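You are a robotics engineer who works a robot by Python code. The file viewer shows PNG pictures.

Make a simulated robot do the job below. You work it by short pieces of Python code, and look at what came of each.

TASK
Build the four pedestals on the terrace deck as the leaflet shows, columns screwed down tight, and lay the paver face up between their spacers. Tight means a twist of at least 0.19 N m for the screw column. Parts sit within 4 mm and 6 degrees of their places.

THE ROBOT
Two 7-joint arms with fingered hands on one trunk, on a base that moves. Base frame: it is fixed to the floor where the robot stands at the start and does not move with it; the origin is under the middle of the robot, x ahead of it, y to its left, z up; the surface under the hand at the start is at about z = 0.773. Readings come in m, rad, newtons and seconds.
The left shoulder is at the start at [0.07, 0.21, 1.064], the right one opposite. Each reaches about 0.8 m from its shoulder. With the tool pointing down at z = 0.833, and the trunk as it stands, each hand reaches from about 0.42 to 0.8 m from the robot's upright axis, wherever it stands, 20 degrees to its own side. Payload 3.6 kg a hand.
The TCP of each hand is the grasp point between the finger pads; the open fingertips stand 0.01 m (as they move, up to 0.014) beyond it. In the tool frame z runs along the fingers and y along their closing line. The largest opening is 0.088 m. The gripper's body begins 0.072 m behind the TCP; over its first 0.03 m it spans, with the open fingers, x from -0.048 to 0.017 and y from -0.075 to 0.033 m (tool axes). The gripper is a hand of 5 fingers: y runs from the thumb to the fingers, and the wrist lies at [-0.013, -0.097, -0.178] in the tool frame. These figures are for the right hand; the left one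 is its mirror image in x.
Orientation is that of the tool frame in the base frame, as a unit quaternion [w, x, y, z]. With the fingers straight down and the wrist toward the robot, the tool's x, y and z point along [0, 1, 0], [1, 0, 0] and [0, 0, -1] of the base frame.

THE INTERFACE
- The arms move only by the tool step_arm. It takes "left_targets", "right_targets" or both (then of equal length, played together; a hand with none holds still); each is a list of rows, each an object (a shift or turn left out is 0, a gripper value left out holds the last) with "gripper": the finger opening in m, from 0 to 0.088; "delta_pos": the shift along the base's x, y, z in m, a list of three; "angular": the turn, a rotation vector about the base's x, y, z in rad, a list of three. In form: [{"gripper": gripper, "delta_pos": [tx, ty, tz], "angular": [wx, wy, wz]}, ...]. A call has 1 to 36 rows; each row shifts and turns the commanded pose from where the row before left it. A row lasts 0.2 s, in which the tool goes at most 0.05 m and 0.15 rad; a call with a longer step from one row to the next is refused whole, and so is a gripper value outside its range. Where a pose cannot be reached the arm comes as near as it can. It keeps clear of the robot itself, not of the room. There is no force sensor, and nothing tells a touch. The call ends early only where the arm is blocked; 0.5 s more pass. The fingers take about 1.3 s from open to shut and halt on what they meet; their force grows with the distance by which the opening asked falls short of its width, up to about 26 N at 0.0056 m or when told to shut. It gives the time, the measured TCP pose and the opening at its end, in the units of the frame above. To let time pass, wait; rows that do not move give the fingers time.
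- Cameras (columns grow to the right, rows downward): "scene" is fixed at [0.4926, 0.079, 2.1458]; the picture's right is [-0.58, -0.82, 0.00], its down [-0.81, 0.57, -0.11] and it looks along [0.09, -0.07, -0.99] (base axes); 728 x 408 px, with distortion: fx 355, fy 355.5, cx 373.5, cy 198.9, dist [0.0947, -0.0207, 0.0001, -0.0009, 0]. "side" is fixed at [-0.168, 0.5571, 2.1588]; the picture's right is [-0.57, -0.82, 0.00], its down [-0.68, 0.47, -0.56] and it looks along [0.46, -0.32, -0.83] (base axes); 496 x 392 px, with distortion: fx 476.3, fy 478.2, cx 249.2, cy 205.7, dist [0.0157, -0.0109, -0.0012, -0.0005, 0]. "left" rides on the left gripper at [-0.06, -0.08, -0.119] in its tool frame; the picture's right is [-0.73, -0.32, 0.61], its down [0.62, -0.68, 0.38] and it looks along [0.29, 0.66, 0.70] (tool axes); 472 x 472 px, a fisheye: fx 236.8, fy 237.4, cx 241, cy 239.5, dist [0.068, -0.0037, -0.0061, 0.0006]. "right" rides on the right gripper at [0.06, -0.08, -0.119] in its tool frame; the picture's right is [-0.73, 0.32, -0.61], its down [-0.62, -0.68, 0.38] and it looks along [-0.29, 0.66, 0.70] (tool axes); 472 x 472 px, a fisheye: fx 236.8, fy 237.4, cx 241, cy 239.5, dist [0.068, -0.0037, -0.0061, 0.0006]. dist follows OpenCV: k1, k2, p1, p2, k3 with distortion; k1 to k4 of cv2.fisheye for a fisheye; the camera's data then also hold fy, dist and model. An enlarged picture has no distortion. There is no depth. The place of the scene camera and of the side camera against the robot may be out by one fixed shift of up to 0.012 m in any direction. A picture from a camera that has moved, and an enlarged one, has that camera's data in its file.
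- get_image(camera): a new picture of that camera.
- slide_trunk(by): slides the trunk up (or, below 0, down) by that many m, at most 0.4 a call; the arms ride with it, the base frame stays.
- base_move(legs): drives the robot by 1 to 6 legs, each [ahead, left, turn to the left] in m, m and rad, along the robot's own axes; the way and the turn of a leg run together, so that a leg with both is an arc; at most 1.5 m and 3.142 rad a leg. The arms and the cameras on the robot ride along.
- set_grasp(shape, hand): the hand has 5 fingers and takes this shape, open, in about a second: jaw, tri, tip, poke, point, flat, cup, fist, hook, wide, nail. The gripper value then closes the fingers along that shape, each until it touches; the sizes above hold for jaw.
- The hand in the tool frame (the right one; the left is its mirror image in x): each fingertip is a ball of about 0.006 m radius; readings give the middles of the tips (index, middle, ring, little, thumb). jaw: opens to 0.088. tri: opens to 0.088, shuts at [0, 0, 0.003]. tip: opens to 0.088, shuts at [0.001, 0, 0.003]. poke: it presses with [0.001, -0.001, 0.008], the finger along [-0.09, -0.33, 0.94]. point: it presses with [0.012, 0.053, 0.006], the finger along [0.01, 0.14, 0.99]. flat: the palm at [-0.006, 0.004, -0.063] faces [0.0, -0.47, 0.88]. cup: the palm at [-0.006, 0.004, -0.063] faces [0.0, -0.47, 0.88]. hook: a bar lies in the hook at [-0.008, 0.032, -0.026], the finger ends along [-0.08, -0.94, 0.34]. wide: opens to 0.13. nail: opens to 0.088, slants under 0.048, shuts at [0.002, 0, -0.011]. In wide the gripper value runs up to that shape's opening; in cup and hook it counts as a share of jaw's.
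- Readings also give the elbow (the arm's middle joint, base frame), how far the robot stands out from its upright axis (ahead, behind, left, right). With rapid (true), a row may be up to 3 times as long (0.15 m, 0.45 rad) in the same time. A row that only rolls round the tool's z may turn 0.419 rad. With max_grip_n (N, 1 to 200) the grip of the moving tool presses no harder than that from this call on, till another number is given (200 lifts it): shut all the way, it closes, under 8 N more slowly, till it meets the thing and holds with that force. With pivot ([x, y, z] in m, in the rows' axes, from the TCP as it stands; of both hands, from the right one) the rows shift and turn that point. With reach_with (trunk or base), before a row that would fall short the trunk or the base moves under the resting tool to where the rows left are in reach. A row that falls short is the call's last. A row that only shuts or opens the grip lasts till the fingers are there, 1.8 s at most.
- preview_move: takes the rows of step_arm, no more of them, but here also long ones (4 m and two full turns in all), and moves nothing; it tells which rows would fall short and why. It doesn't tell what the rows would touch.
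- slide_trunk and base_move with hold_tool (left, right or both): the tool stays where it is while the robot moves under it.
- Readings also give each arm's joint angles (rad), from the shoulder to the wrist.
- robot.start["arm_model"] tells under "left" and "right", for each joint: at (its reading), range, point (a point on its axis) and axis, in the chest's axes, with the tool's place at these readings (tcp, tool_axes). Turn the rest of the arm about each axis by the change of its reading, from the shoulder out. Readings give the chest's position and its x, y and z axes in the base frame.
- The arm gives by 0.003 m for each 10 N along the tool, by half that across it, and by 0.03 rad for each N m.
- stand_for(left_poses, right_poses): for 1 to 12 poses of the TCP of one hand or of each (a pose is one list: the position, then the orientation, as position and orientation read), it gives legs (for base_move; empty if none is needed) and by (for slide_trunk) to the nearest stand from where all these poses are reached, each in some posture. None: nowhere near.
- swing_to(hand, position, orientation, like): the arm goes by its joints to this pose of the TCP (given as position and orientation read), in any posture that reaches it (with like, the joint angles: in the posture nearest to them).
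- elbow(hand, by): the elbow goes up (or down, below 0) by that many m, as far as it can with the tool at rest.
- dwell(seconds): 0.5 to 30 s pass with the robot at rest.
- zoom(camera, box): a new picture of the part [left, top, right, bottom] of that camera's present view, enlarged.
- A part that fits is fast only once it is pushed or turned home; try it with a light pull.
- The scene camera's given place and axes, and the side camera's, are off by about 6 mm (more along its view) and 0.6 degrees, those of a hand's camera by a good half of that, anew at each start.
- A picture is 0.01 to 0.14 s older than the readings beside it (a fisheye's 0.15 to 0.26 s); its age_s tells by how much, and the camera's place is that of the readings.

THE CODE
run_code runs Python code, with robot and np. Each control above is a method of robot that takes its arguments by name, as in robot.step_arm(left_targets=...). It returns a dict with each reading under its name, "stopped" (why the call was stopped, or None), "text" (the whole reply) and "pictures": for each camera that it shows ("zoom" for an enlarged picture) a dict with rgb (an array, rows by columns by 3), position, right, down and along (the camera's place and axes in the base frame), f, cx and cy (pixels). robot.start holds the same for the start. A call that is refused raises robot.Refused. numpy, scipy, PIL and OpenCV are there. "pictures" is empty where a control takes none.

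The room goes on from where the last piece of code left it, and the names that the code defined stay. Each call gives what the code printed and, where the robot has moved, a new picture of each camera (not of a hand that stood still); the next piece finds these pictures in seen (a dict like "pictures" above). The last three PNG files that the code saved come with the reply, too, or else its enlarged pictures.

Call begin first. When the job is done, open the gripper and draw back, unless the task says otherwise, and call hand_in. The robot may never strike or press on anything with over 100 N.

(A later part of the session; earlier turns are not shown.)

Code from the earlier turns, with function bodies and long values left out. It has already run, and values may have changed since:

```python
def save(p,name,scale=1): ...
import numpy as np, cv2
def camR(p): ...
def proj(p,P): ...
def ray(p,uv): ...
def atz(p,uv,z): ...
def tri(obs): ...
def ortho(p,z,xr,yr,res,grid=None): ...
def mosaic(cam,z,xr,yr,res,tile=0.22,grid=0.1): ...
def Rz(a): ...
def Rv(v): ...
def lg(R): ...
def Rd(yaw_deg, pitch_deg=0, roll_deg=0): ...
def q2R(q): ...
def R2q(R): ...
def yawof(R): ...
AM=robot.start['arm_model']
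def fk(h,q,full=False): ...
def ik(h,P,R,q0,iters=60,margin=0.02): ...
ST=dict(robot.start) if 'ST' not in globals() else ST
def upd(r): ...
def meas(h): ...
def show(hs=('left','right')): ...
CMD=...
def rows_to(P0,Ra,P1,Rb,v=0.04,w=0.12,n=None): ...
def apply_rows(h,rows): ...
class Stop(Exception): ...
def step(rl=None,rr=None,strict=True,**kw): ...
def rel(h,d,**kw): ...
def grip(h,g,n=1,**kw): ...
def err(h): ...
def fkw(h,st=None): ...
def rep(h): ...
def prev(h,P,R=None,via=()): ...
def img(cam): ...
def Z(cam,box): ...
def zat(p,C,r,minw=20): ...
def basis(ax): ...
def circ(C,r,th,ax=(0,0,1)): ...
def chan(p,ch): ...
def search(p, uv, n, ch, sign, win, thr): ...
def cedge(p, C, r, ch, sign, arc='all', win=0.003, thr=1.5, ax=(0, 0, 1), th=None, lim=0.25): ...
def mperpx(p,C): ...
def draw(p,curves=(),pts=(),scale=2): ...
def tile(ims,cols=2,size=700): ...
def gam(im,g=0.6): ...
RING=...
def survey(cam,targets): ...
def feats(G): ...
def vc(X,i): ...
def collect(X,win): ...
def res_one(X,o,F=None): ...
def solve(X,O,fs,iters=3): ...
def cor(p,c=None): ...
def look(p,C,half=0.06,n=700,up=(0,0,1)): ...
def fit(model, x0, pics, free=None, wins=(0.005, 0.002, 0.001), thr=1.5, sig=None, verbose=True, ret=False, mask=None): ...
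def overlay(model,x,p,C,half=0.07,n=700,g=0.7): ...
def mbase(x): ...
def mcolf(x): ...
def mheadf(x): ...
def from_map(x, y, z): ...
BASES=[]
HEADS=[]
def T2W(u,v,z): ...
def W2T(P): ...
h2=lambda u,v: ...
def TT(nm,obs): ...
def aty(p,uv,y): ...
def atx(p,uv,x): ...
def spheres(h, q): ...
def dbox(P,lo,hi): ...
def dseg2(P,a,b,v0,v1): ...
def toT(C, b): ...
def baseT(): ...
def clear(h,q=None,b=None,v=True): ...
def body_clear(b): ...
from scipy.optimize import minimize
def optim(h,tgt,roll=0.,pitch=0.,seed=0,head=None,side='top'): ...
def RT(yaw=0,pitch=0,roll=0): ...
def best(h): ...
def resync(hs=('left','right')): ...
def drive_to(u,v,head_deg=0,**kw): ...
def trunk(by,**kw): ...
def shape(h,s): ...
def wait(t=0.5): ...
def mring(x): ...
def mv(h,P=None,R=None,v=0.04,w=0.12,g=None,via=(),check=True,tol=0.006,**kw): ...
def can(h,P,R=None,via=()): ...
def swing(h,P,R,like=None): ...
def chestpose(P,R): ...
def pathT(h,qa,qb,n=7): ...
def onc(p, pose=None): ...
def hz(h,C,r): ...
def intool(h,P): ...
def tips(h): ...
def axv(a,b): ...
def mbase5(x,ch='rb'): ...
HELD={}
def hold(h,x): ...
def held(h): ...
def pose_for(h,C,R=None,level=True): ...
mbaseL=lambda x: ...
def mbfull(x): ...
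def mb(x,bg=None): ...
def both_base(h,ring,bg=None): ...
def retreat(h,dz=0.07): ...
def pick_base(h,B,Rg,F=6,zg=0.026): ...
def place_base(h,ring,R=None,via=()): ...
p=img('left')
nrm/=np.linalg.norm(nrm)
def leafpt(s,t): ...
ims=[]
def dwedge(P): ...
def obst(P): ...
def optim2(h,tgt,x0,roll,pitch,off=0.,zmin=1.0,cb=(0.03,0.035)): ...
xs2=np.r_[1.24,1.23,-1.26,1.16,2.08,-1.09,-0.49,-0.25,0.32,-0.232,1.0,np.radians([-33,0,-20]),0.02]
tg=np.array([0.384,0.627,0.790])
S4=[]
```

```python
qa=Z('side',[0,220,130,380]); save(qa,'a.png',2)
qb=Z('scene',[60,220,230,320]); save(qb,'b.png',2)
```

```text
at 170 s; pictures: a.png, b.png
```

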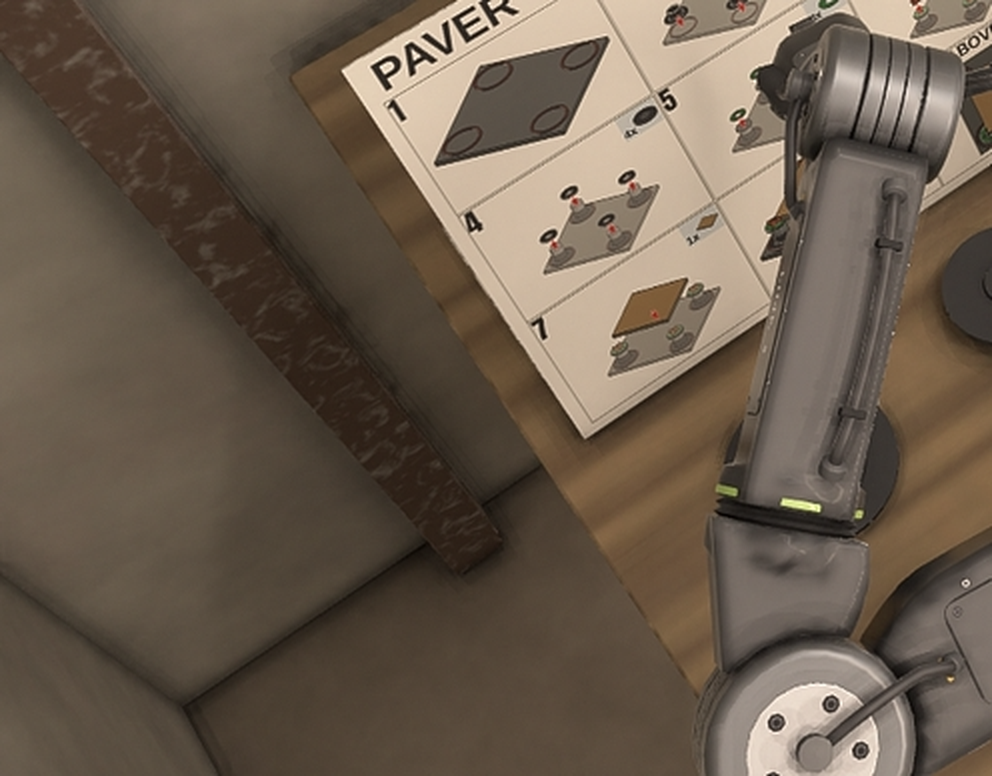

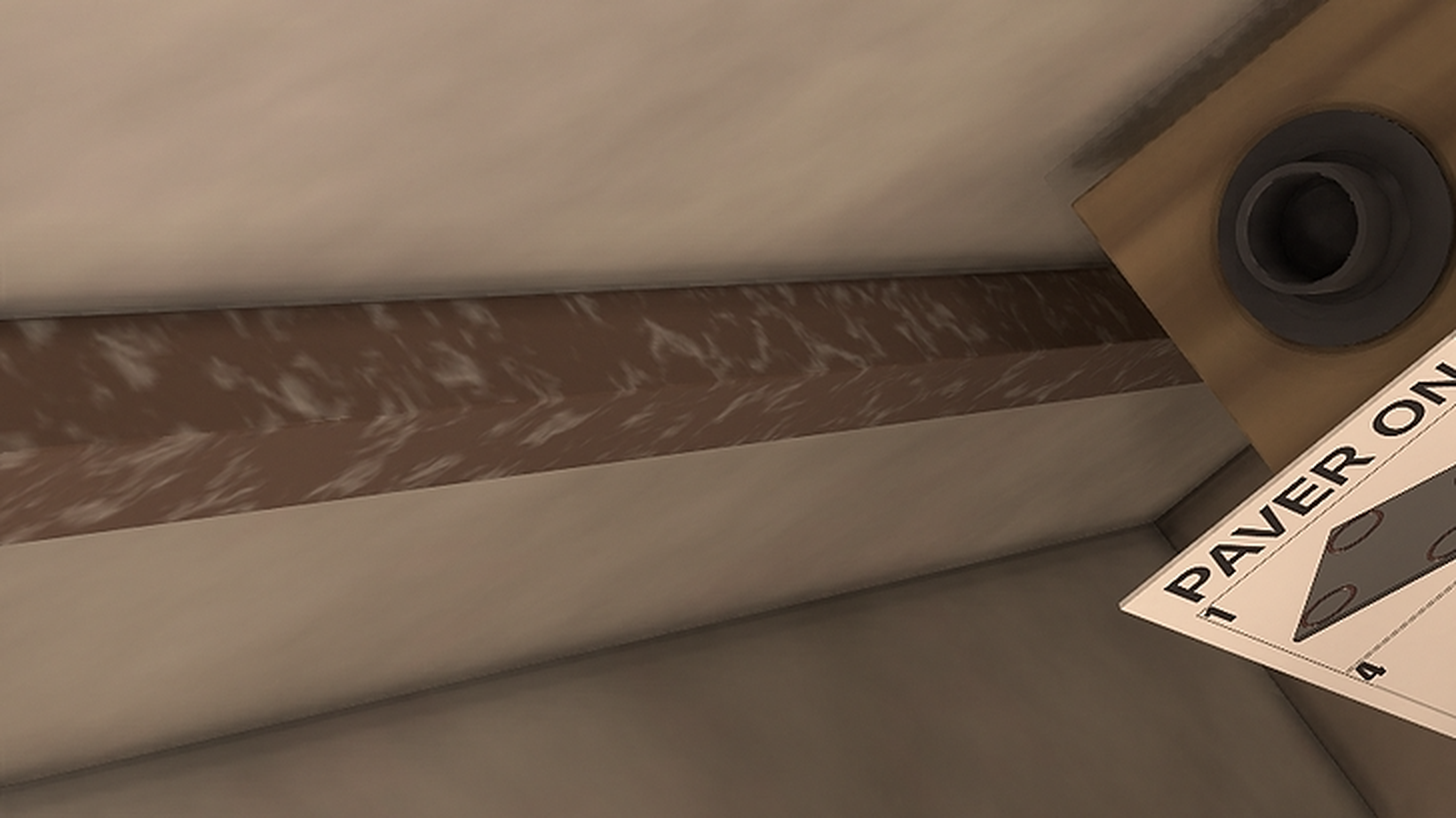

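```python
for uv in [(460,574),(503,543),(482,507),(428,543),(186,706),(215,772),(540,466)]: print(uv,W2T(atz(qa,h2(*uv),0)[0]))
def vline(obs):
    A=[];b=[]
    for p,uv in obs:
        d=ray(p,uv)[0]; n=np.array([-d[1],d[0]]); n/=np.linalg.norm(n); A.append(n); b.append(n@p['position'][:2])
    return W2T(np.r_[np.linalg.lstsq(np.array(A),np.array(b),rcond=None)[0],0])
print('front-left edge',vline([(qb,h2(600,470)),(qa,h2(200,275))]),'front-right',vline([(qb,h2(600,395)),(qa,h2(280,245))]),'back-right',vline([(qb,h2(600,292)),(qa,h2(280,240))]))
print('corner',vline([(qb,h2(600,640)),(qa,h2(100,642))]))
```

```text
(460, 574) [0.4456 0.8424 0.    ]
(503, 543) [0.4469 0.7962 0.    ]
(482, 507) [0.4913 0.7948 0.    ]
(428, 543) [0.4918 0.8519 0.    ]
(186, 706) [0.4924 1.0964 0.    ]
(215, 772) [0.4207 1.101  0.    ]
(540, 466) [0.4929 0.7311 0.    ]
front-left edge [0.4412 0.8412 0.    ] front-right [0.4405 0.7875 0.    ] back-right [0.4896 0.7894 0.    ]
corner [0.4983 1.0978 0.    ]
at 170 s; pictures: none, as the robot has not moved
```

```python
def obst(P):
    return {'leaf':dwedge(P),'wall':0.488-P[:,0],'lwall':1.09-P[:,1],'post':dbox(P,[0.44,0.787,0],[0.5,0.85,3])}
def body_clear(b):
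    col=toT(np.array([[-0.05,0.11,0],[-0.05,-0.11,0]]),b); c1=-0.243-col[:,0].max()
    legs=np.array([[-0.155,0.625,0],[-0.155,-0.625,0]]); L=(legs-[b[0],b[1],0])@Rz(b[2]); L[:,2]=0
    c2=(dbox(L,[-0.145,-0.145,-1],[0.145,0.145,1])-0.085-0.035).min()
    return c1,c2
S4=[]
for roll,pitch,zmin in [(0.5,0.0,1.0),(0.6,0,1.0),(0.6,0,1.04),(0.7,0,1.04),(0.6,0,1.08)]:
    S4.append(optim2('left',tg,xs2,roll,pitch,0,zmin,cb=(0.035,0.04)))
x=S4[2]; p_,r_,pts,_=fk('left',x[:7],True); print(toT(pts,x[7:11]))
rep('left'); rep('right')
```

```text
cl 0.032 q [ 1.22  1.21 -1.26  1.08  2.19 -1.12 -0.45] b [-0.257  0.336 -0.248  1.   ] ypr [-30.  -0. -29.] e 0.0000 -0.0000 {'leaf': (0.032, 'fore'), 'wall': (0.023, 'fing'), 'lwall': (0.259, 'fore'), 'post': (0.04, 'wrist')}
cl 0.035 q [ 1.21  1.19 -1.25  1.04  2.22 -1.12 -0.44] b [-0.259  0.337 -0.246  1.001] ypr [-28.   0. -31.] e 0.0000 -0.0000 {'leaf': (0.035, 'cam'), 'wall': (0.023, 'fing'), 'lwall': (0.258, 'fore'), 'post': (0.039, 'wrist')}
cl 0.035 q [ 1.13  1.15 -1.25  0.99  2.28 -1.08 -0.51] b [-0.255  0.335 -0.234  1.04 ] ypr [-28.   0. -32.] e 0.0000 -0.0000 {'leaf': (0.035, 'fore'), 'wall': (0.023, 'fing'), 'lwall': (0.261, 'fore'), 'post': (0.039, 'wrist')}
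cl 0.035 q [ 1.13  1.15 -1.25  0.99  2.28 -1.08 -0.51] b [-0.255  0.335 -0.234  1.04 ] ypr [-28.   0. -32.] e 0.0000 -0.0000 {'leaf': (0.035, 'fore'), 'wall': (0.023, 'fing'), 'lwall': (0.261, 'fore'), 'post': (0.039, 'wrist')}
cl 0.034 q [ 1.05  1.1  -1.25  0.92  2.36 -1.02 -0.58] b [-0.255  0.335 -0.231  1.08 ] ypr [-25.   0. -34.] e 0.0000 -0.0000 {'leaf': (0.034, 'fore'), 'wall': (0.024, 'fing'), 'lwall': (0.265, 'fore'), 'post': (0.042, 'wrist')}
[[-0.1548  0.4585  1.0399]
 [-0.1389  0.5246  1.0399]
 [-0.0864  0.5984  1.0239]
 [ 0.0596  0.7535  0.984 ]
 [ 0.1527  0.7772  0.9658]
 [ 0.3477  0.766   0.9333]
 [ 0.366   0.7298  0.8962]]
left cmd [0.4991 0.3779 1.0044] yaw -2.6 err mm [ 0.9 -1.3  0.2] deg [ 0.04  0.05 -0.04] fk-cmd [-0.6  1.2  0.6] grip 0.0863 q [ 2.64  1.56 -2.14  2.37  1.52 -1.42  0.71] chestz 1.0626
right cmd [0.6247 0.0642 0.8755] yaw 19.4 err mm [ 0.6  1.  -0.9] deg [-0.25 -0.11 -0.2 ] fk-cmd [-0.2  1.7  0.9] grip 0.0863 q [ 1.96  0.5  -2.03  2.06  1.03 -0.99  1.56] chestz 1.0626
at 170 s; pictures: none, as the robot has not moved
```

```python
X4=S4[2].copy()
mv('right',T2W(0.11,-0.06,1.0),RT(10),via=[(CMD['right'][0]+[0,0,0.05],None)]); rep('right')
trunk(1.38-ST['chest position'][2])
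r=drive_to(-0.30,0.325,np.degrees(X4[9])); print(body_clear(baseT()),clear('left'),ST['stands out'])
```

```text
right cmd [ 0.5986 -0.1494  1.    ] yaw 14.4 err mm [-0.7 -0.6 -1.7] deg [ 0.25 -0.05  0.28] fk-cmd [-1.8  0.5 -2.5] grip 0.0863 q [ 2.35  1.23 -2.02  2.27  1.46 -1.2   0.9 ] chestz 1.0635
chest z 1.3785
base now [-0.3002  0.323 ] head -13.82 z 1.379
(np.float64(0.07952812707005191), np.float64(0.06299288772917129)) {'leaf': (0.289, 'tips'), 'wall': (0.267, 'fing'), 'lwall': (0.227, 'elbow'), 'post': (0.325, 'fing')} [0.51, 0.267, 0.58, 0.563]
at 178 s; pictures: scene, right, left, side
```

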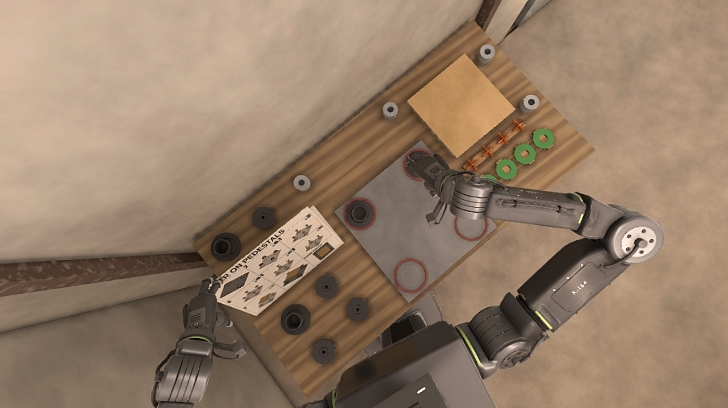

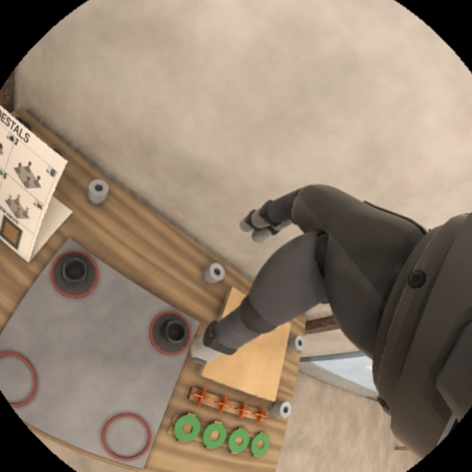

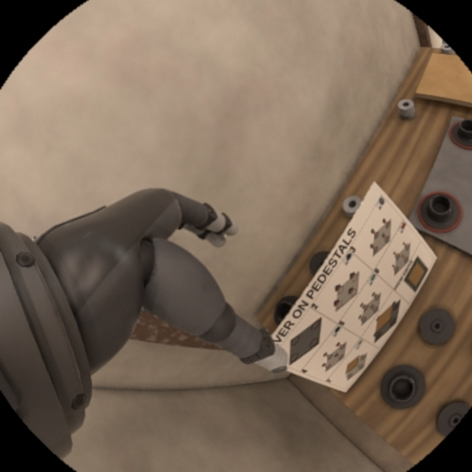

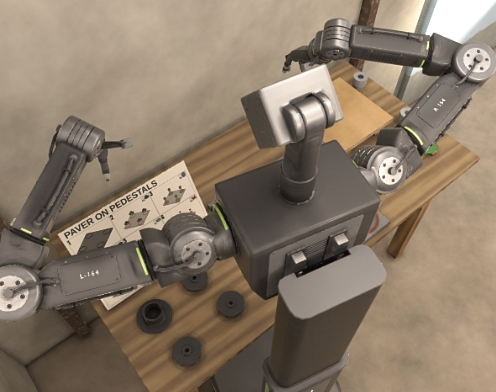

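```python
def worldpose(h,q):
    P,R=fk(h,q); C=np.array(ST['chest axes']).T; return C@P+ST['chest position'],C@R
pathT('left',ST['left_joint angles'],X4[:7])
Pt,Rt=worldpose('left',X4[:7])
swing('left',Pt,Rt,X4[:7]); print(X4[:7].round(2),clear('left'))
rel('left',[-0.004,0.003,0]); rep('left'); grip('left',0.07,3); grip('left',0.088,3); rel('left',[0.004,-0.003,0]); rep('left')
```

```text
[[0.147, 0.525, 1.321], [-0.084, 0.803, 1.394]] low 1.309 (0.267, 'fing') (0.289, 'tips')
[[0.181, 0.537, 1.312], [-0.068, 0.796, 1.405]] low 1.296 (0.228, 'fing') (0.269, 'tips')
[[0.218, 0.546, 1.298], [-0.048, 0.787, 1.408]] low 1.277 (0.189, 'fing') (0.249, 'tips')
[[0.255, 0.553, 1.275], [-0.025, 0.775, 1.402]] low 1.252 (0.15, 'fing') (0.229, 'tips')
[[0.292, 0.563, 1.241], [-0.005, 0.763, 1.384]] low 1.217 (0.114, 'fing') (0.207, 'thumb')
[[0.322, 0.581, 1.193], [0.01, 0.75, 1.357]] low 1.170 (0.084, 'fing') (0.157, 'thumb')
[[0.341, 0.61, 1.129], [0.017, 0.739, 1.323]] low 1.108 (0.066, 'fing') (0.097, 'thumb')
left cmd [0.777  0.5374 1.13  ] yaw -23.7 err mm [-0.2 -1.1  0.1] deg [0.17 0.18 0.01] fk-cmd [-0.8  1.3  0.9] grip 0.0863 q [ 1.07  1.15 -1.15  1.01  2.22 -1.09 -0.49] chestz 1.3821
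[ 1.13  1.15 -1.25  0.99  2.28 -1.08 -0.51] {'leaf': (0.099, 'thumb'), 'wall': (0.067, 'fing'), 'lwall': (0.273, 'fore'), 'post': (0.083, 'wrist')}
left cmd [0.773  0.5404 1.13  ] yaw -23.7 err mm [-0.2 -0.5 -1.5] deg [0.23 0.09 0.03] fk-cmd [-1.3  0.4  0.9] grip 0.0863 q [ 1.06  1.17 -1.15  1.03  2.23 -1.08 -0.49] chestz 1.3821
left cmd [0.777  0.5374 1.13  ] yaw -23.7 err mm [-0.9  0.6 -0.7] deg [ 0.16  0.13 -0.14] fk-cmd [-1.5  1.   0.8] grip 0.0824 q [ 1.07  1.15 -1.15  1.02  2.22 -1.09 -0.49] chestz 1.3821
at 190 s; pictures: scene, right, left, side
```

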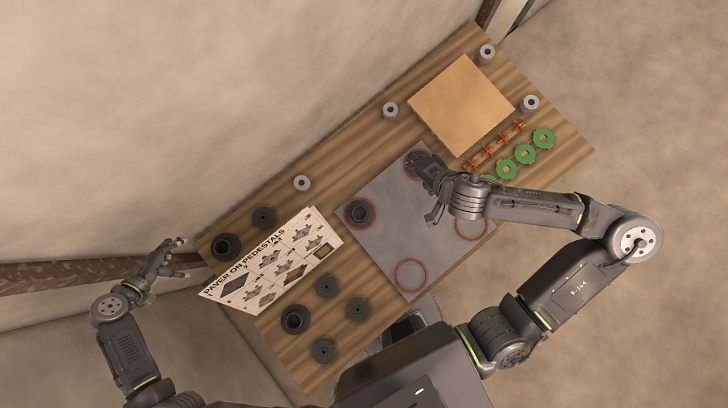

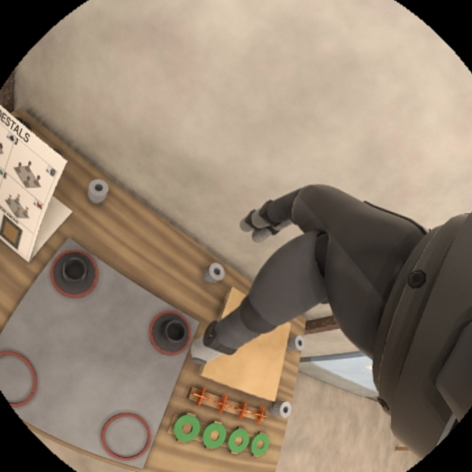

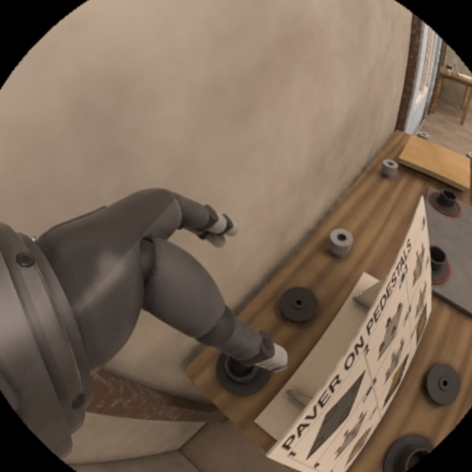

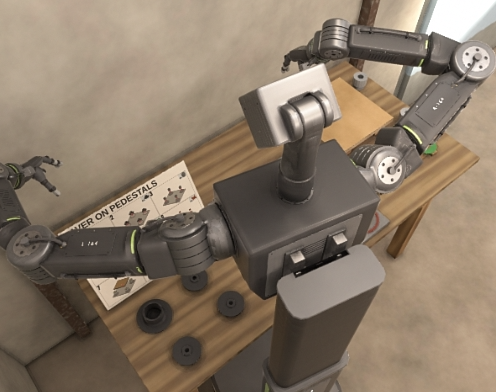

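```python
d=W2T(BASES[3])[:2]-W2T(CMD['left'][0])[:2]; b=baseT(); print(d)
r=drive_to(b[0]+d[0],b[1]+d[1],np.degrees(b[2])); print(r['text'] if r['stopped'] else '', body_clear(baseT()))
print(W2T(CMD['left'][0]),W2T(BASES[3]))
b=baseT()
for dz in (0,-0.1,-0.2,-0.27,-0.34):
    print(dz,clear('left',b=b+[0,0,0,dz]),clear('right',b=b+[0,0,0,dz])['leaf'])
C_,r_,nm=spheres('right',ST['right_joint angles']); P_=toT(C_,b+[0,0,0,-0.34]); print('right lowest',(P_[:,2]-r_).min())
p=img('left'); C=BASES[3]; q=zat(p,C,0.15); save(tile([gam(look(q,C,0.14))]+[gam(look(p,CMD['left'][0],0.15))]),'a.png')
```

```text
[0.0429 0.0155]
!!STOPPED: stopped in leg 1: the robot was blocked (the scanner: something stands in the base's way); the commanded pose is now the measured one
base now [-0.2734  0.3348] head -13.80 z 1.3819
clock: 192.9
left_position: [0.8018, 0.5484, 1.1289]
left_orientation: [0.15, 0.805, 0.525, -0.234]
left_grip_width: 0.0824
left_shape: tri
left_fingertips: [[-0.007, 0.0493, 0.0036], [0.0071, 0.0498, 0.0029], [0.0217, -0.0061, -0.0473], [0.0306, -0.0071, -0.0518], [-0.0002, -0.05, 0.0014]]
left_joint angles: [1.068, 1.148, -1.148, 1.012, 2.22, -1.089, -0.487]
left_elbow: [0.4665, 0.6553, 1.3164]
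right_position: [0.5858, -0.0866, 1.3125]
right_orientation: [-0.001, 0.703, 0.712, 0.001]
right_grip_width: 0.0863
right_shape: tri
right_fingertips: [[0.007, 0.049, 0.0017], [-0.0072, 0.0498, 0.0028], [-0.0211, -0.0056, -0.047], [-0.0303, -0.0068, -0.0522], [-0.0001, -0.0504, 0.0009]]
right_joint angles: [2.374, 1.222, -2.051, 2.269, 1.457, -1.194, 0.901]
right_elbow: [0.2747, -0.2969, 1.4659]
trunk travel left (down, up): [-0.917, 0.023]
robot x, y, heading: [0.1865, 0.2157, -0.167]
stands out: [0.624, 0.267, 0.618, 0.56]
chest position: [0.1859, 0.2147, 1.3819]
chest axes: [[0.9866, -0.163, -0.0012], [0.163, 0.9866, -0.0003], [0.0012, 0.0001, 1.0]]
stopped in leg 1: the robot was blocked (the scanner: something stands in the base's way); the commanded pose is now the measured one (np.float64(0.05276933296800057), np.float64(0.045052875790475025))
[0.3657 0.6205 1.1297] [0.3836 0.6266 0.7625]
0 {'leaf': (0.11, 'thumb'), 'wall': (0.042, 'fing'), 'lwall': (0.264, 'fore'), 'post': (0.057, 'wrist')} (0.395, 'tips')
-0.1 {'leaf': (0.05, 'thumb'), 'wall': (0.042, 'fing'), 'lwall': (0.264, 'fore'), 'post': (0.057, 'wrist')} (0.331, 'tips')
-0.2 {'leaf': (0.038, 'cam'), 'wall': (0.042, 'fing'), 'lwall': (0.264, 'fore'), 'post': (0.057, 'wrist')} (0.288, 'tips')
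-0.27 {'leaf': (0.018, 'cam'), 'wall': (0.042, 'fing'), 'lwall': (0.264, 'fore'), 'post': (0.057, 'wrist')} (0.272, 'fing')
-0.34 {'leaf': (0.018, 'cam'), 'wall': (0.042, 'fing'), 'lwall': (0.264, 'fore'), 'post': (0.057, 'wrist')} (0.26, 'fing')
right lowest 0.9630246352504229
at 193 s; pictures: scene, right, left, side, a.png
```

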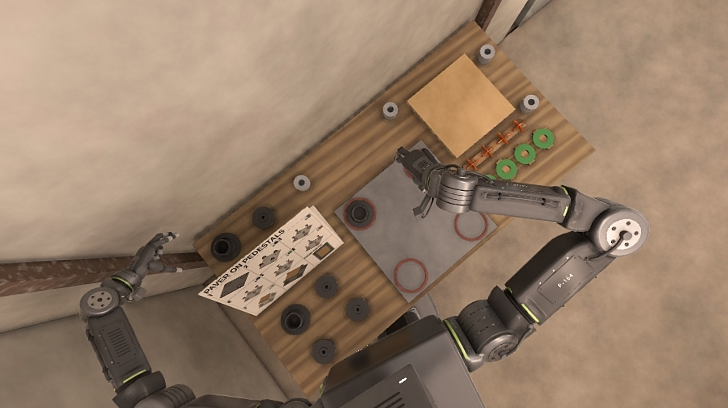

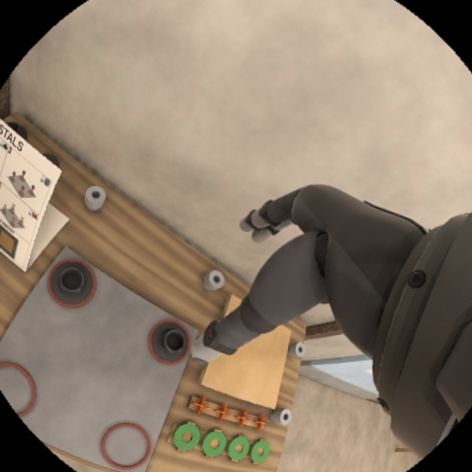

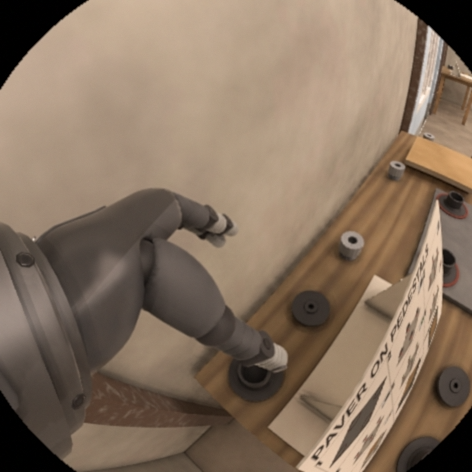

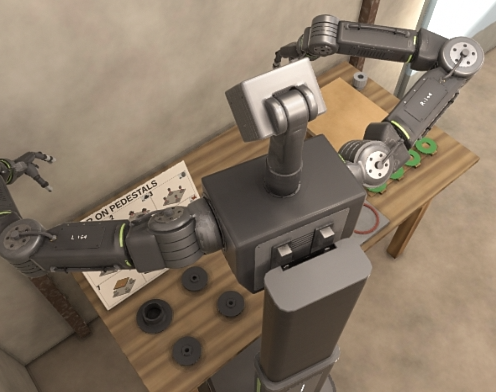

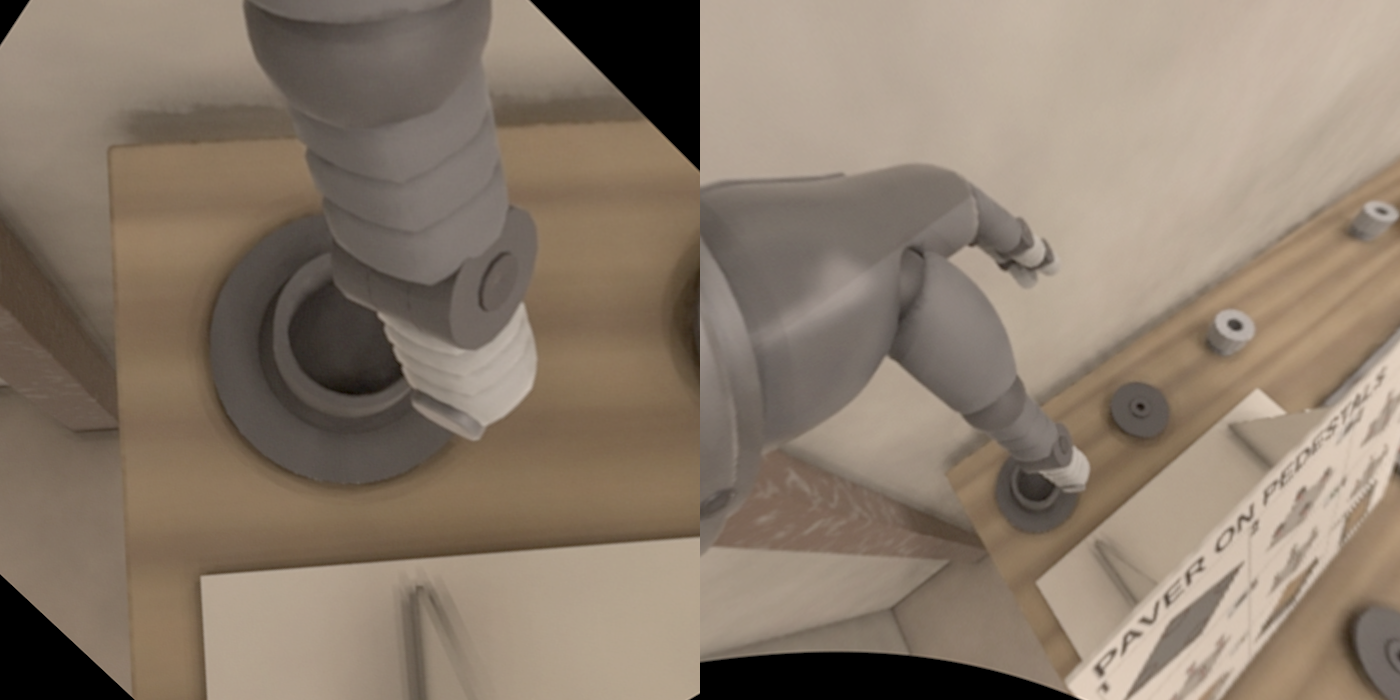

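```python
mv('left',np.r_[BASES[3][:2],CMD['left'][0][2]],v=0.01); rep('left')
b=baseT()
for dz in (0,-0.1,-0.15,-0.2,-0.27,-0.34):
    print(dz,clear('left',b=b+[0,0,0,dz]))
C_,r_,nm=spheres('left',ST['left_joint angles']); P_=toT(C_,b+[0,0,0,-0.34]); o=dwedge(P_)-r_
print([(n,P_[i].round(3).tolist(),round(o[i],3)) for i,n in enumerate(nm) if o[i]<0.05])
```

```text
left cmd [0.8185 0.5562 1.1297] yaw -23.8 err mm [-1.1 -0.2  0.5] deg [ 0.03 -0.01 -0.  ] fk-cmd [-1.8  0.1  1. ] grip 0.0824 q [ 1.11  1.07 -1.14  0.85  2.2  -1.16 -0.54] chestz 1.3819
0 {'leaf': (0.119, 'thumb'), 'wall': (0.025, 'fing'), 'lwall': (0.268, 'wrist'), 'post': (0.039, 'wrist')}
-0.1 {'leaf': (0.066, 'thumb'), 'wall': (0.025, 'fing'), 'lwall': (0.268, 'wrist'), 'post': (0.039, 'wrist')}
-0.15 {'leaf': (0.066, 'thumb'), 'wall': (0.025, 'fing'), 'lwall': (0.268, 'wrist'), 'post': (0.039, 'wrist')}
-0.2 {'leaf': (0.049, 'fore'), 'wall': (0.025, 'fing'), 'lwall': (0.268, 'wrist'), 'post': (0.039, 'wrist')}
-0.27 {'leaf': (0.028, 'fore'), 'wall': (0.025, 'fing'), 'lwall': (0.268, 'wrist'), 'post': (0.039, 'wrist')}
-0.34 {'leaf': (0.027, 'fore'), 'wall': (0.025, 'fing'), 'lwall': (0.268, 'wrist'), 'post': (0.039, 'wrist')}
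[('fore', [0.151, 0.764, 0.96], np.float64(0.041)), ('fore', [0.151, 0.764, 0.96], np.float64(0.046)), ('fore', [0.183, 0.764, 0.956], np.float64(0.031)), ('fore', [0.216, 0.764, 0.952], np.float64(0.027)), ('fore', [0.249, 0.765, 0.947], np.float64(0.028)), ('fore', [0.282, 0.765, 0.943], np.float64(0.031)), ('fore', [0.314, 0.765, 0.939], np.float64(0.046)), ('cam', [0.314, 0.68, 0.93], np.float64(0.034)), ('thumb', [0.338, 0.651, 0.792], np.float64(0.034))]
at 194 s; pictures: scene, left, side
```

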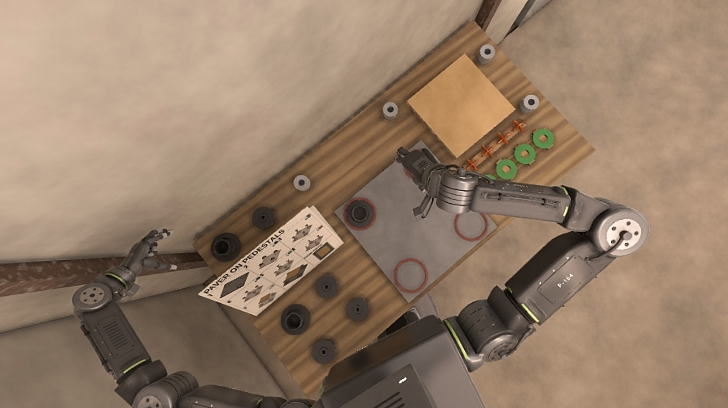

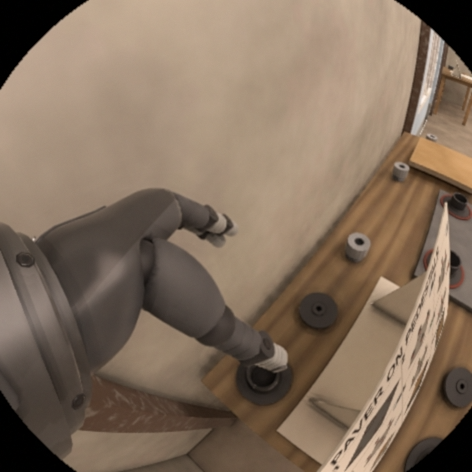

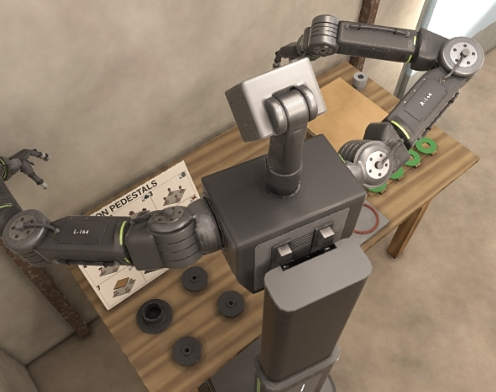

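```python
trunk(-0.18); rep('left'); print(clear('left'),W2T(CMD['left'][0]))
pd_=img('side'); C=T2W(0.25,0.73,1.03); q=zat(pd_,C,0.25)
p=img('scene'); q2_=zat(p,T2W(0.33,0.70,1.0),0.2)
save(tile([look(q,C,0.22),look(q2_,T2W(0.33,0.70,1.0),0.2)]),'a.png')
```

```text
chest z 1.2033
left cmd [0.8168 0.5556 0.9507] yaw -23.8 err mm [ 0.5  0.6 -0.5] deg [-0.01 -0.01  0.03] fk-cmd [-0.5 -0.6  0.5] grip 0.0824 q [ 1.11  1.07 -1.14  0.85  2.2  -1.16 -0.54] chestz 1.2033
{'leaf': (0.062, 'fore'), 'wall': (0.025, 'fing'), 'lwall': (0.27, 'wrist'), 'post': (0.04, 'wrist')} [0.3818 0.6262 0.9507]
at 197 s; pictures: scene, right, left, side, a.png
```

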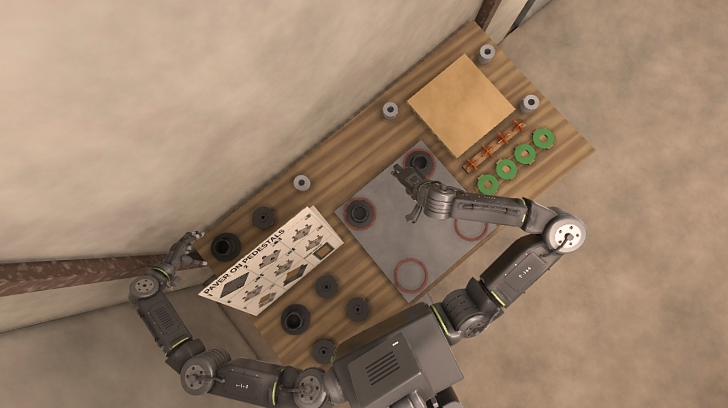

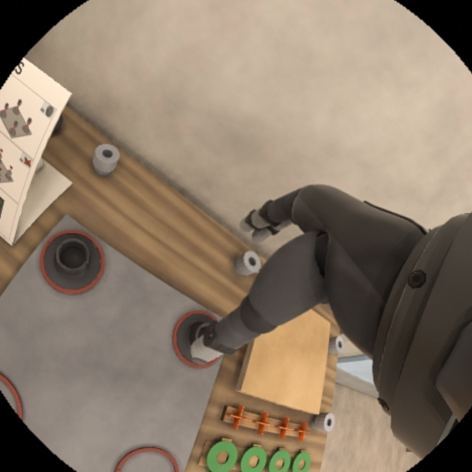

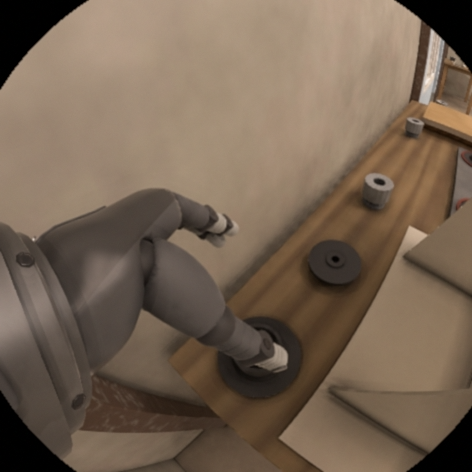

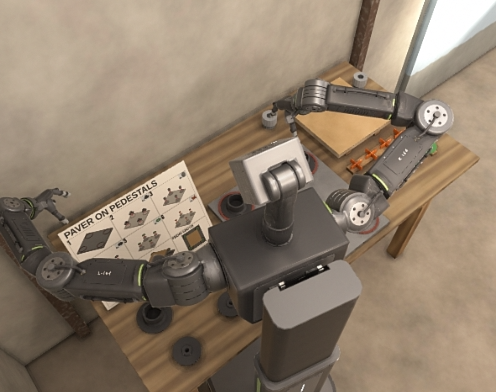

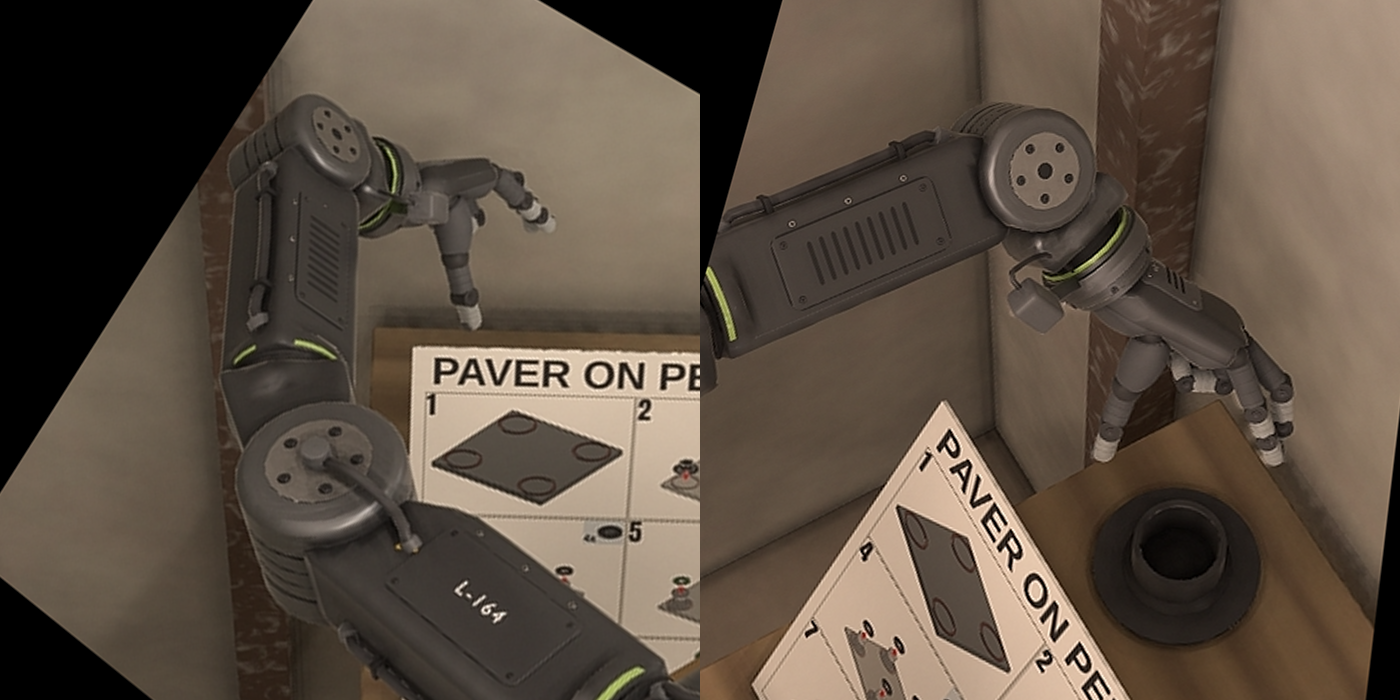

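```python
trunk(0.835-CMD['left'][0][2]); wait(); rep('left'); print(clear('left'),W2T(CMD['left'][0]))
B=BASES[3]
p,q=hz('left',B+[0,0,0.02],0.07); x=fit(mbase,B,[q],thr=1); print('seen-map',(x-B)*1000, 'rel tcp',x-CMD['left'][0])
# also refine the hidden head from here
H4=HEADS[3][:3].copy(); H4[2]=0.782; p,qh=hz('left',H4,0.06); xh=fit(mheadf,np.r_[H4,0.0418,0.008,0.0025,0.0139,0.0065],[qh],free=[0,1,2,4,5],thr=0.5)
pd_=img('side'); C=T2W(0.25,0.73,0.95); qs=zat(pd_,C,0.25)
save(tile([overlay(mbase,x,q,B+[0,0,0.02]),look(qs,C,0.22),overlay(mheadf,xh,qh,H4)],3,600),'a.png')
```

```text
chest z 1.0863
left cmd [0.8178 0.5564 0.8343] yaw -23.7 err mm [ 0.8 -0.2 -0.5] deg [ 0.03  0.03 -0.12] fk-cmd [-0.9  0.2  0.2] grip 0.0824 q [ 1.12  1.07 -1.15  0.85  2.21 -1.16 -0.55] chestz 1.0863
{'leaf': (0.028, 'fore'), 'wall': (0.025, 'fing'), 'lwall': (0.268, 'wrist'), 'post': (0.039, 'wrist')} [0.3829 0.6269 0.8343]
fit [0.8207 0.5573 0.7623] n 130 inl 130 med mm 0.04
seen-map [ 2.2381  1.0794 -0.1521] rel tcp [ 0.0029  0.0009 -0.072 ]
fit [0.8298 0.3784 0.7826 0.0418 0.0076 0.003  0.0139 0.0065] n 308 inl 306 med mm 0.05
at 199 s; pictures: scene, right, left, side, a.png
```

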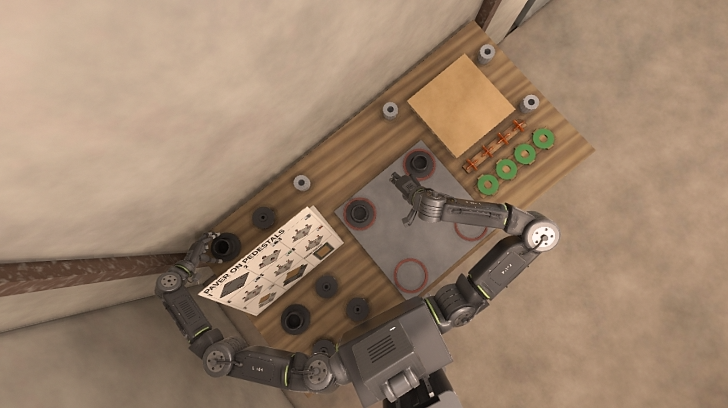

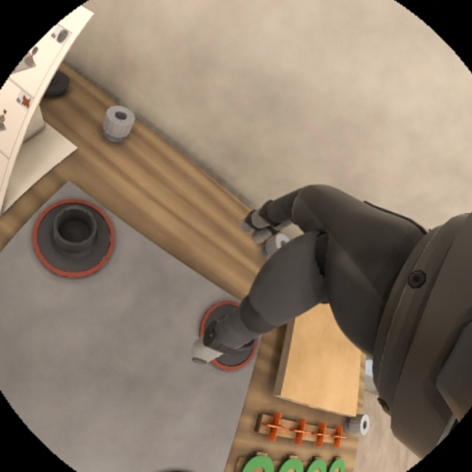

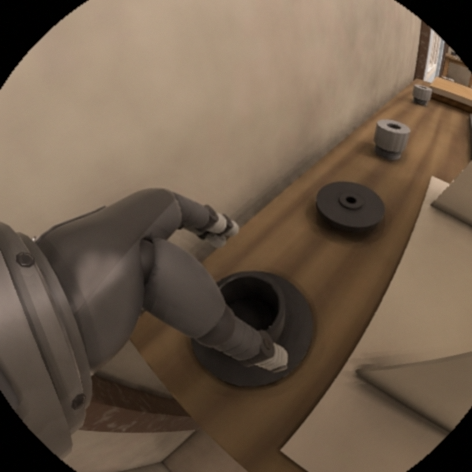

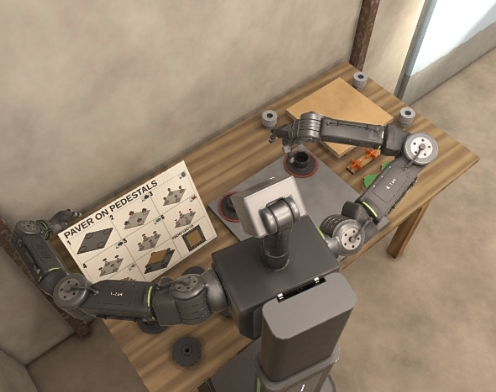

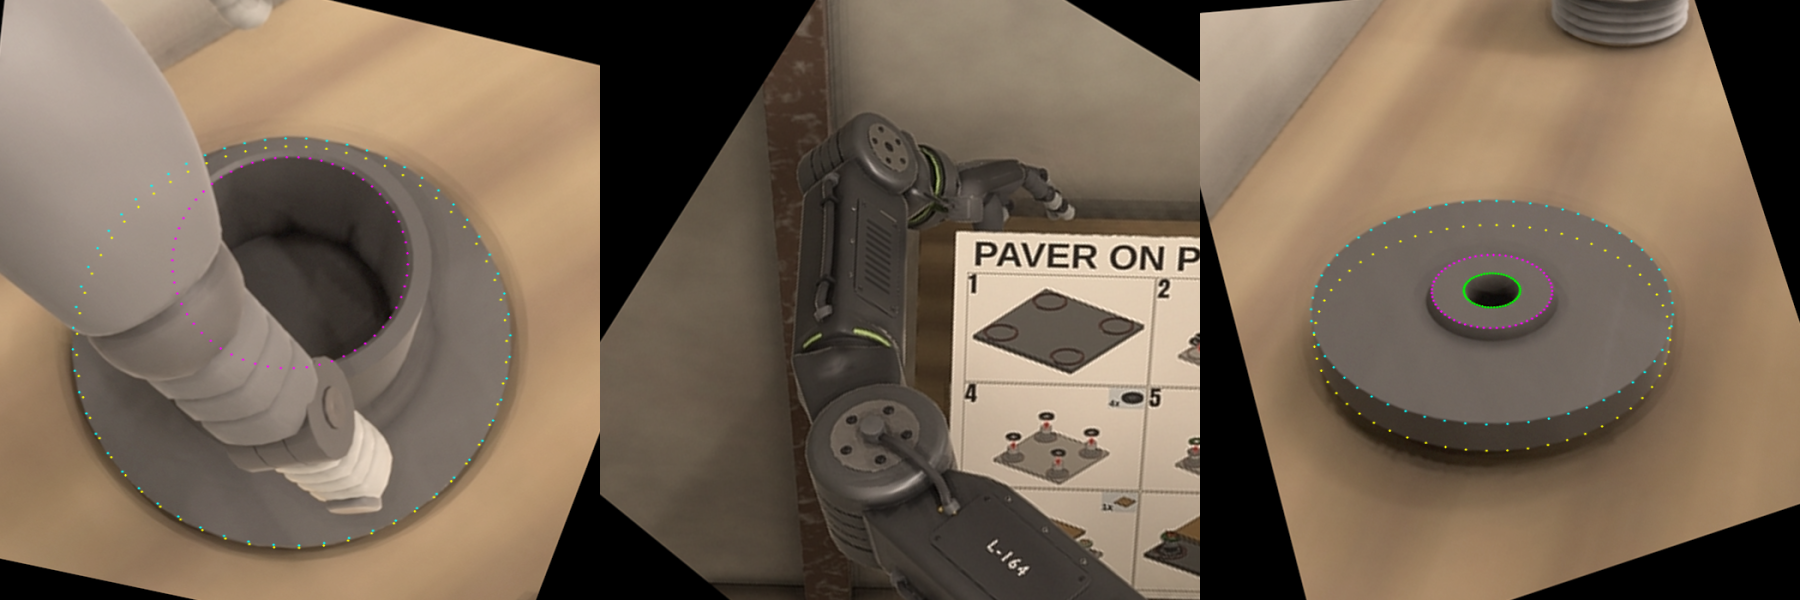

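```python
R_=CMD['left'][1]; Pg=x+[0,0,0.027]-R_@[0,0,0.003]
mv('left',np.r_[Pg[:2],CMD['left'][0][2]],v=0.005)
trunk(Pg[2]-CMD['left'][0][2]); wait(); rep('left'); print(clear('left'))
p,q=hz('left',x+[0,0,0.02],0.07); x2=fit(mbase,x,[q],thr=1); Pg=x2+[0,0,0.027]-CMD['left'][1]@[0,0,0.003]; print('to go',(Pg-CMD['left'][0])*1000)
assert np.linalg.norm(Pg-CMD['left'][0])<0.005
mv('left',Pg,v=0.004)
grip('left',0.0,4,max_grip_n=7); print(ST['left_grip_width'],ST['left_fingertips'])
p,q3=hz('left',x2+[0,0,0.02],0.07); x3=fit(mbase5,np.r_[x2,0,0],[q3],thr=1); print(x3-np.r_[x2,0,0])
save(tile([overlay(mbase,x2,q,x2+[0,0,0.02]),overlay(mbase5,x3,q3,x2+[0,0,0.02])]),'a.png')
```

```text
chest z 1.0447
left cmd [0.8211 0.5586 0.7919] yaw -23.9 err mm [ 0.8 -0.4 -0.8] deg [0.05 0.05 0.01] fk-cmd [-1.   0.6 -1.4] grip 0.0824 q [ 1.12  1.04 -1.14  0.8   2.2  -1.18 -0.56] chestz 1.0447
{'leaf': (0.026, 'fore'), 'wall': (0.021, 'fing'), 'lwall': (0.266, 'wrist'), 'post': (0.035, 'wrist')}
fit [0.8203 0.5575 0.7627] n 139 inl 138 med mm 0.04
to go [-0.1964  0.4395  0.3095]
0.0533 [[-0.008, 0.0356, 0.0031], [0.0068, 0.0356, 0.0031], [0.0216, -0.0059, -0.052], [0.0301, -0.0067, -0.0566], [0.0007, -0.0319, 0.0019]]
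fit [ 0.8228  0.5572  0.7634 -0.0003  0.0002] n 138 inl 135 med mm 0.03
[ 0.0025 -0.0003  0.0007 -0.0003  0.0002]
at 204 s; pictures: scene, right, left, side, a.png
```

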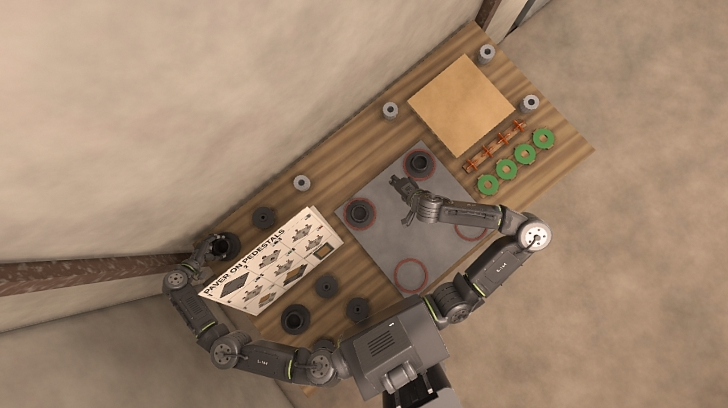

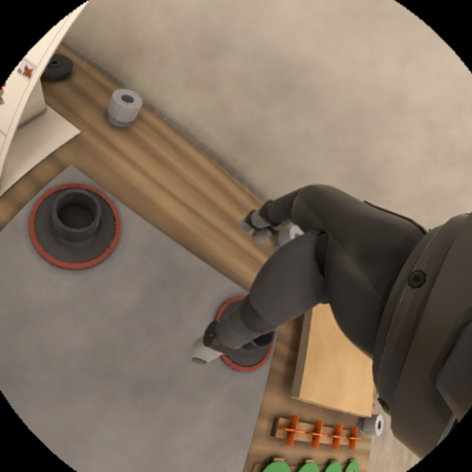

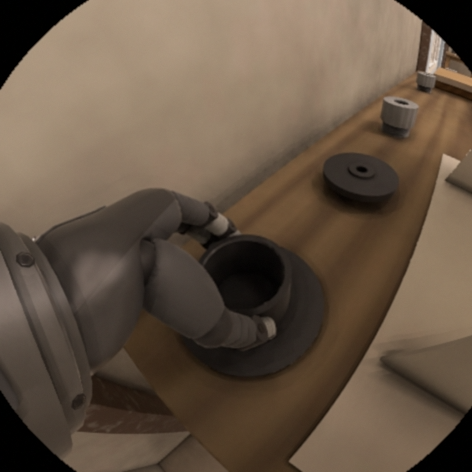

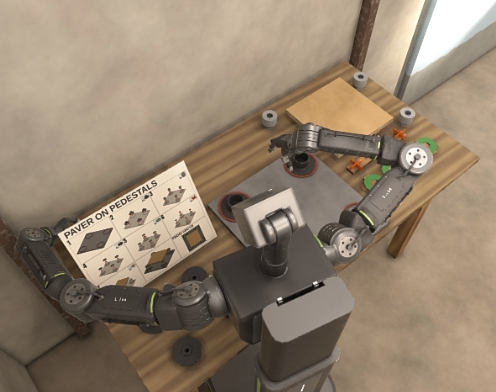

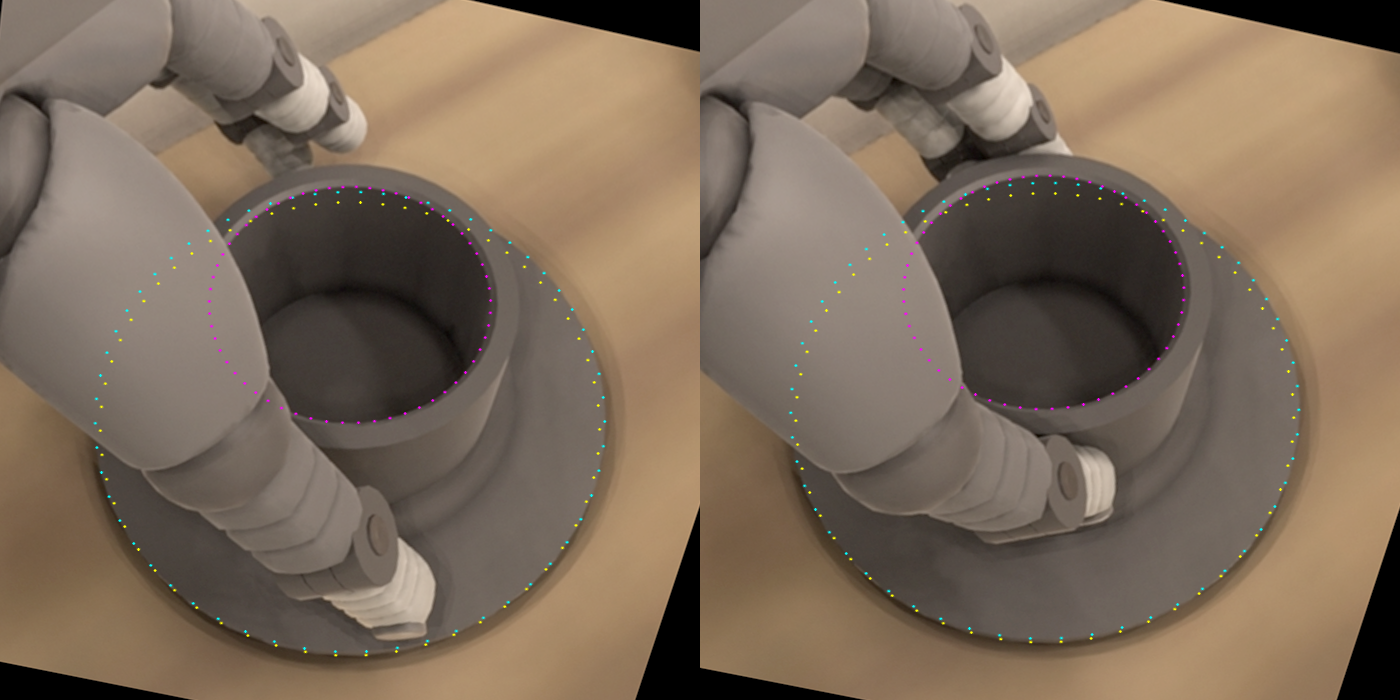

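```python
hold('left',x3)
grip('left',0.0,3,max_grip_n=12)
trunk(0.02); wait()
def remeasure(h,bg='rb',wins=(0.003,0.0015,0.0007)):
    x=held(h); p,q=hz(h,x[:3]+[0,0,0.02],0.075); x=fit(lambda x:mb(x,bg),x,[q],thr=0.4,wins=wins); hold(h,x); print(HELD[h],'tilt',np.degrees(x[3:]*10)); return x,overlay(mb,x,q,x[:3]+[0,0,0.02])
x,o1=remeasure('left')
assert x[2]>0.775
trunk(1.385-ST['chest position'][2]); wait(); x,o2=remeasure('left',None); rep('left')
save(tile([o1,o2]),'a.png')
```

```text
chest z 1.0607
fit [0.8223 0.5567 0.7809 0.0019 0.0025] n 160 inl 150 med mm 0.05
(array([0.0145, 0.0019, 0.0253]), array([-0.5084,  0.0037, -0.8611])) tilt [1.1143 1.4107]
chest z 1.386
fit [0.8219 0.5568 1.1053 0.0017 0.0023] n 100 inl 98 med mm 0.04
(array([0.0147, 0.0018, 0.0255]), array([-0.5105,  0.0023, -0.8599])) tilt [0.9894 1.3123]
left cmd [0.8208 0.5586 1.1347] yaw -23.9 err mm [0.4 0.2 0.4] deg [ 0.03 -0.02  0.02] fk-cmd [-0.1 -0.2  0.8] grip 0.0518 q [ 1.11  1.04 -1.12  0.81  2.18 -1.18 -0.55] chestz 1.386
at 212 s; pictures: scene, right, left, side, a.png
```

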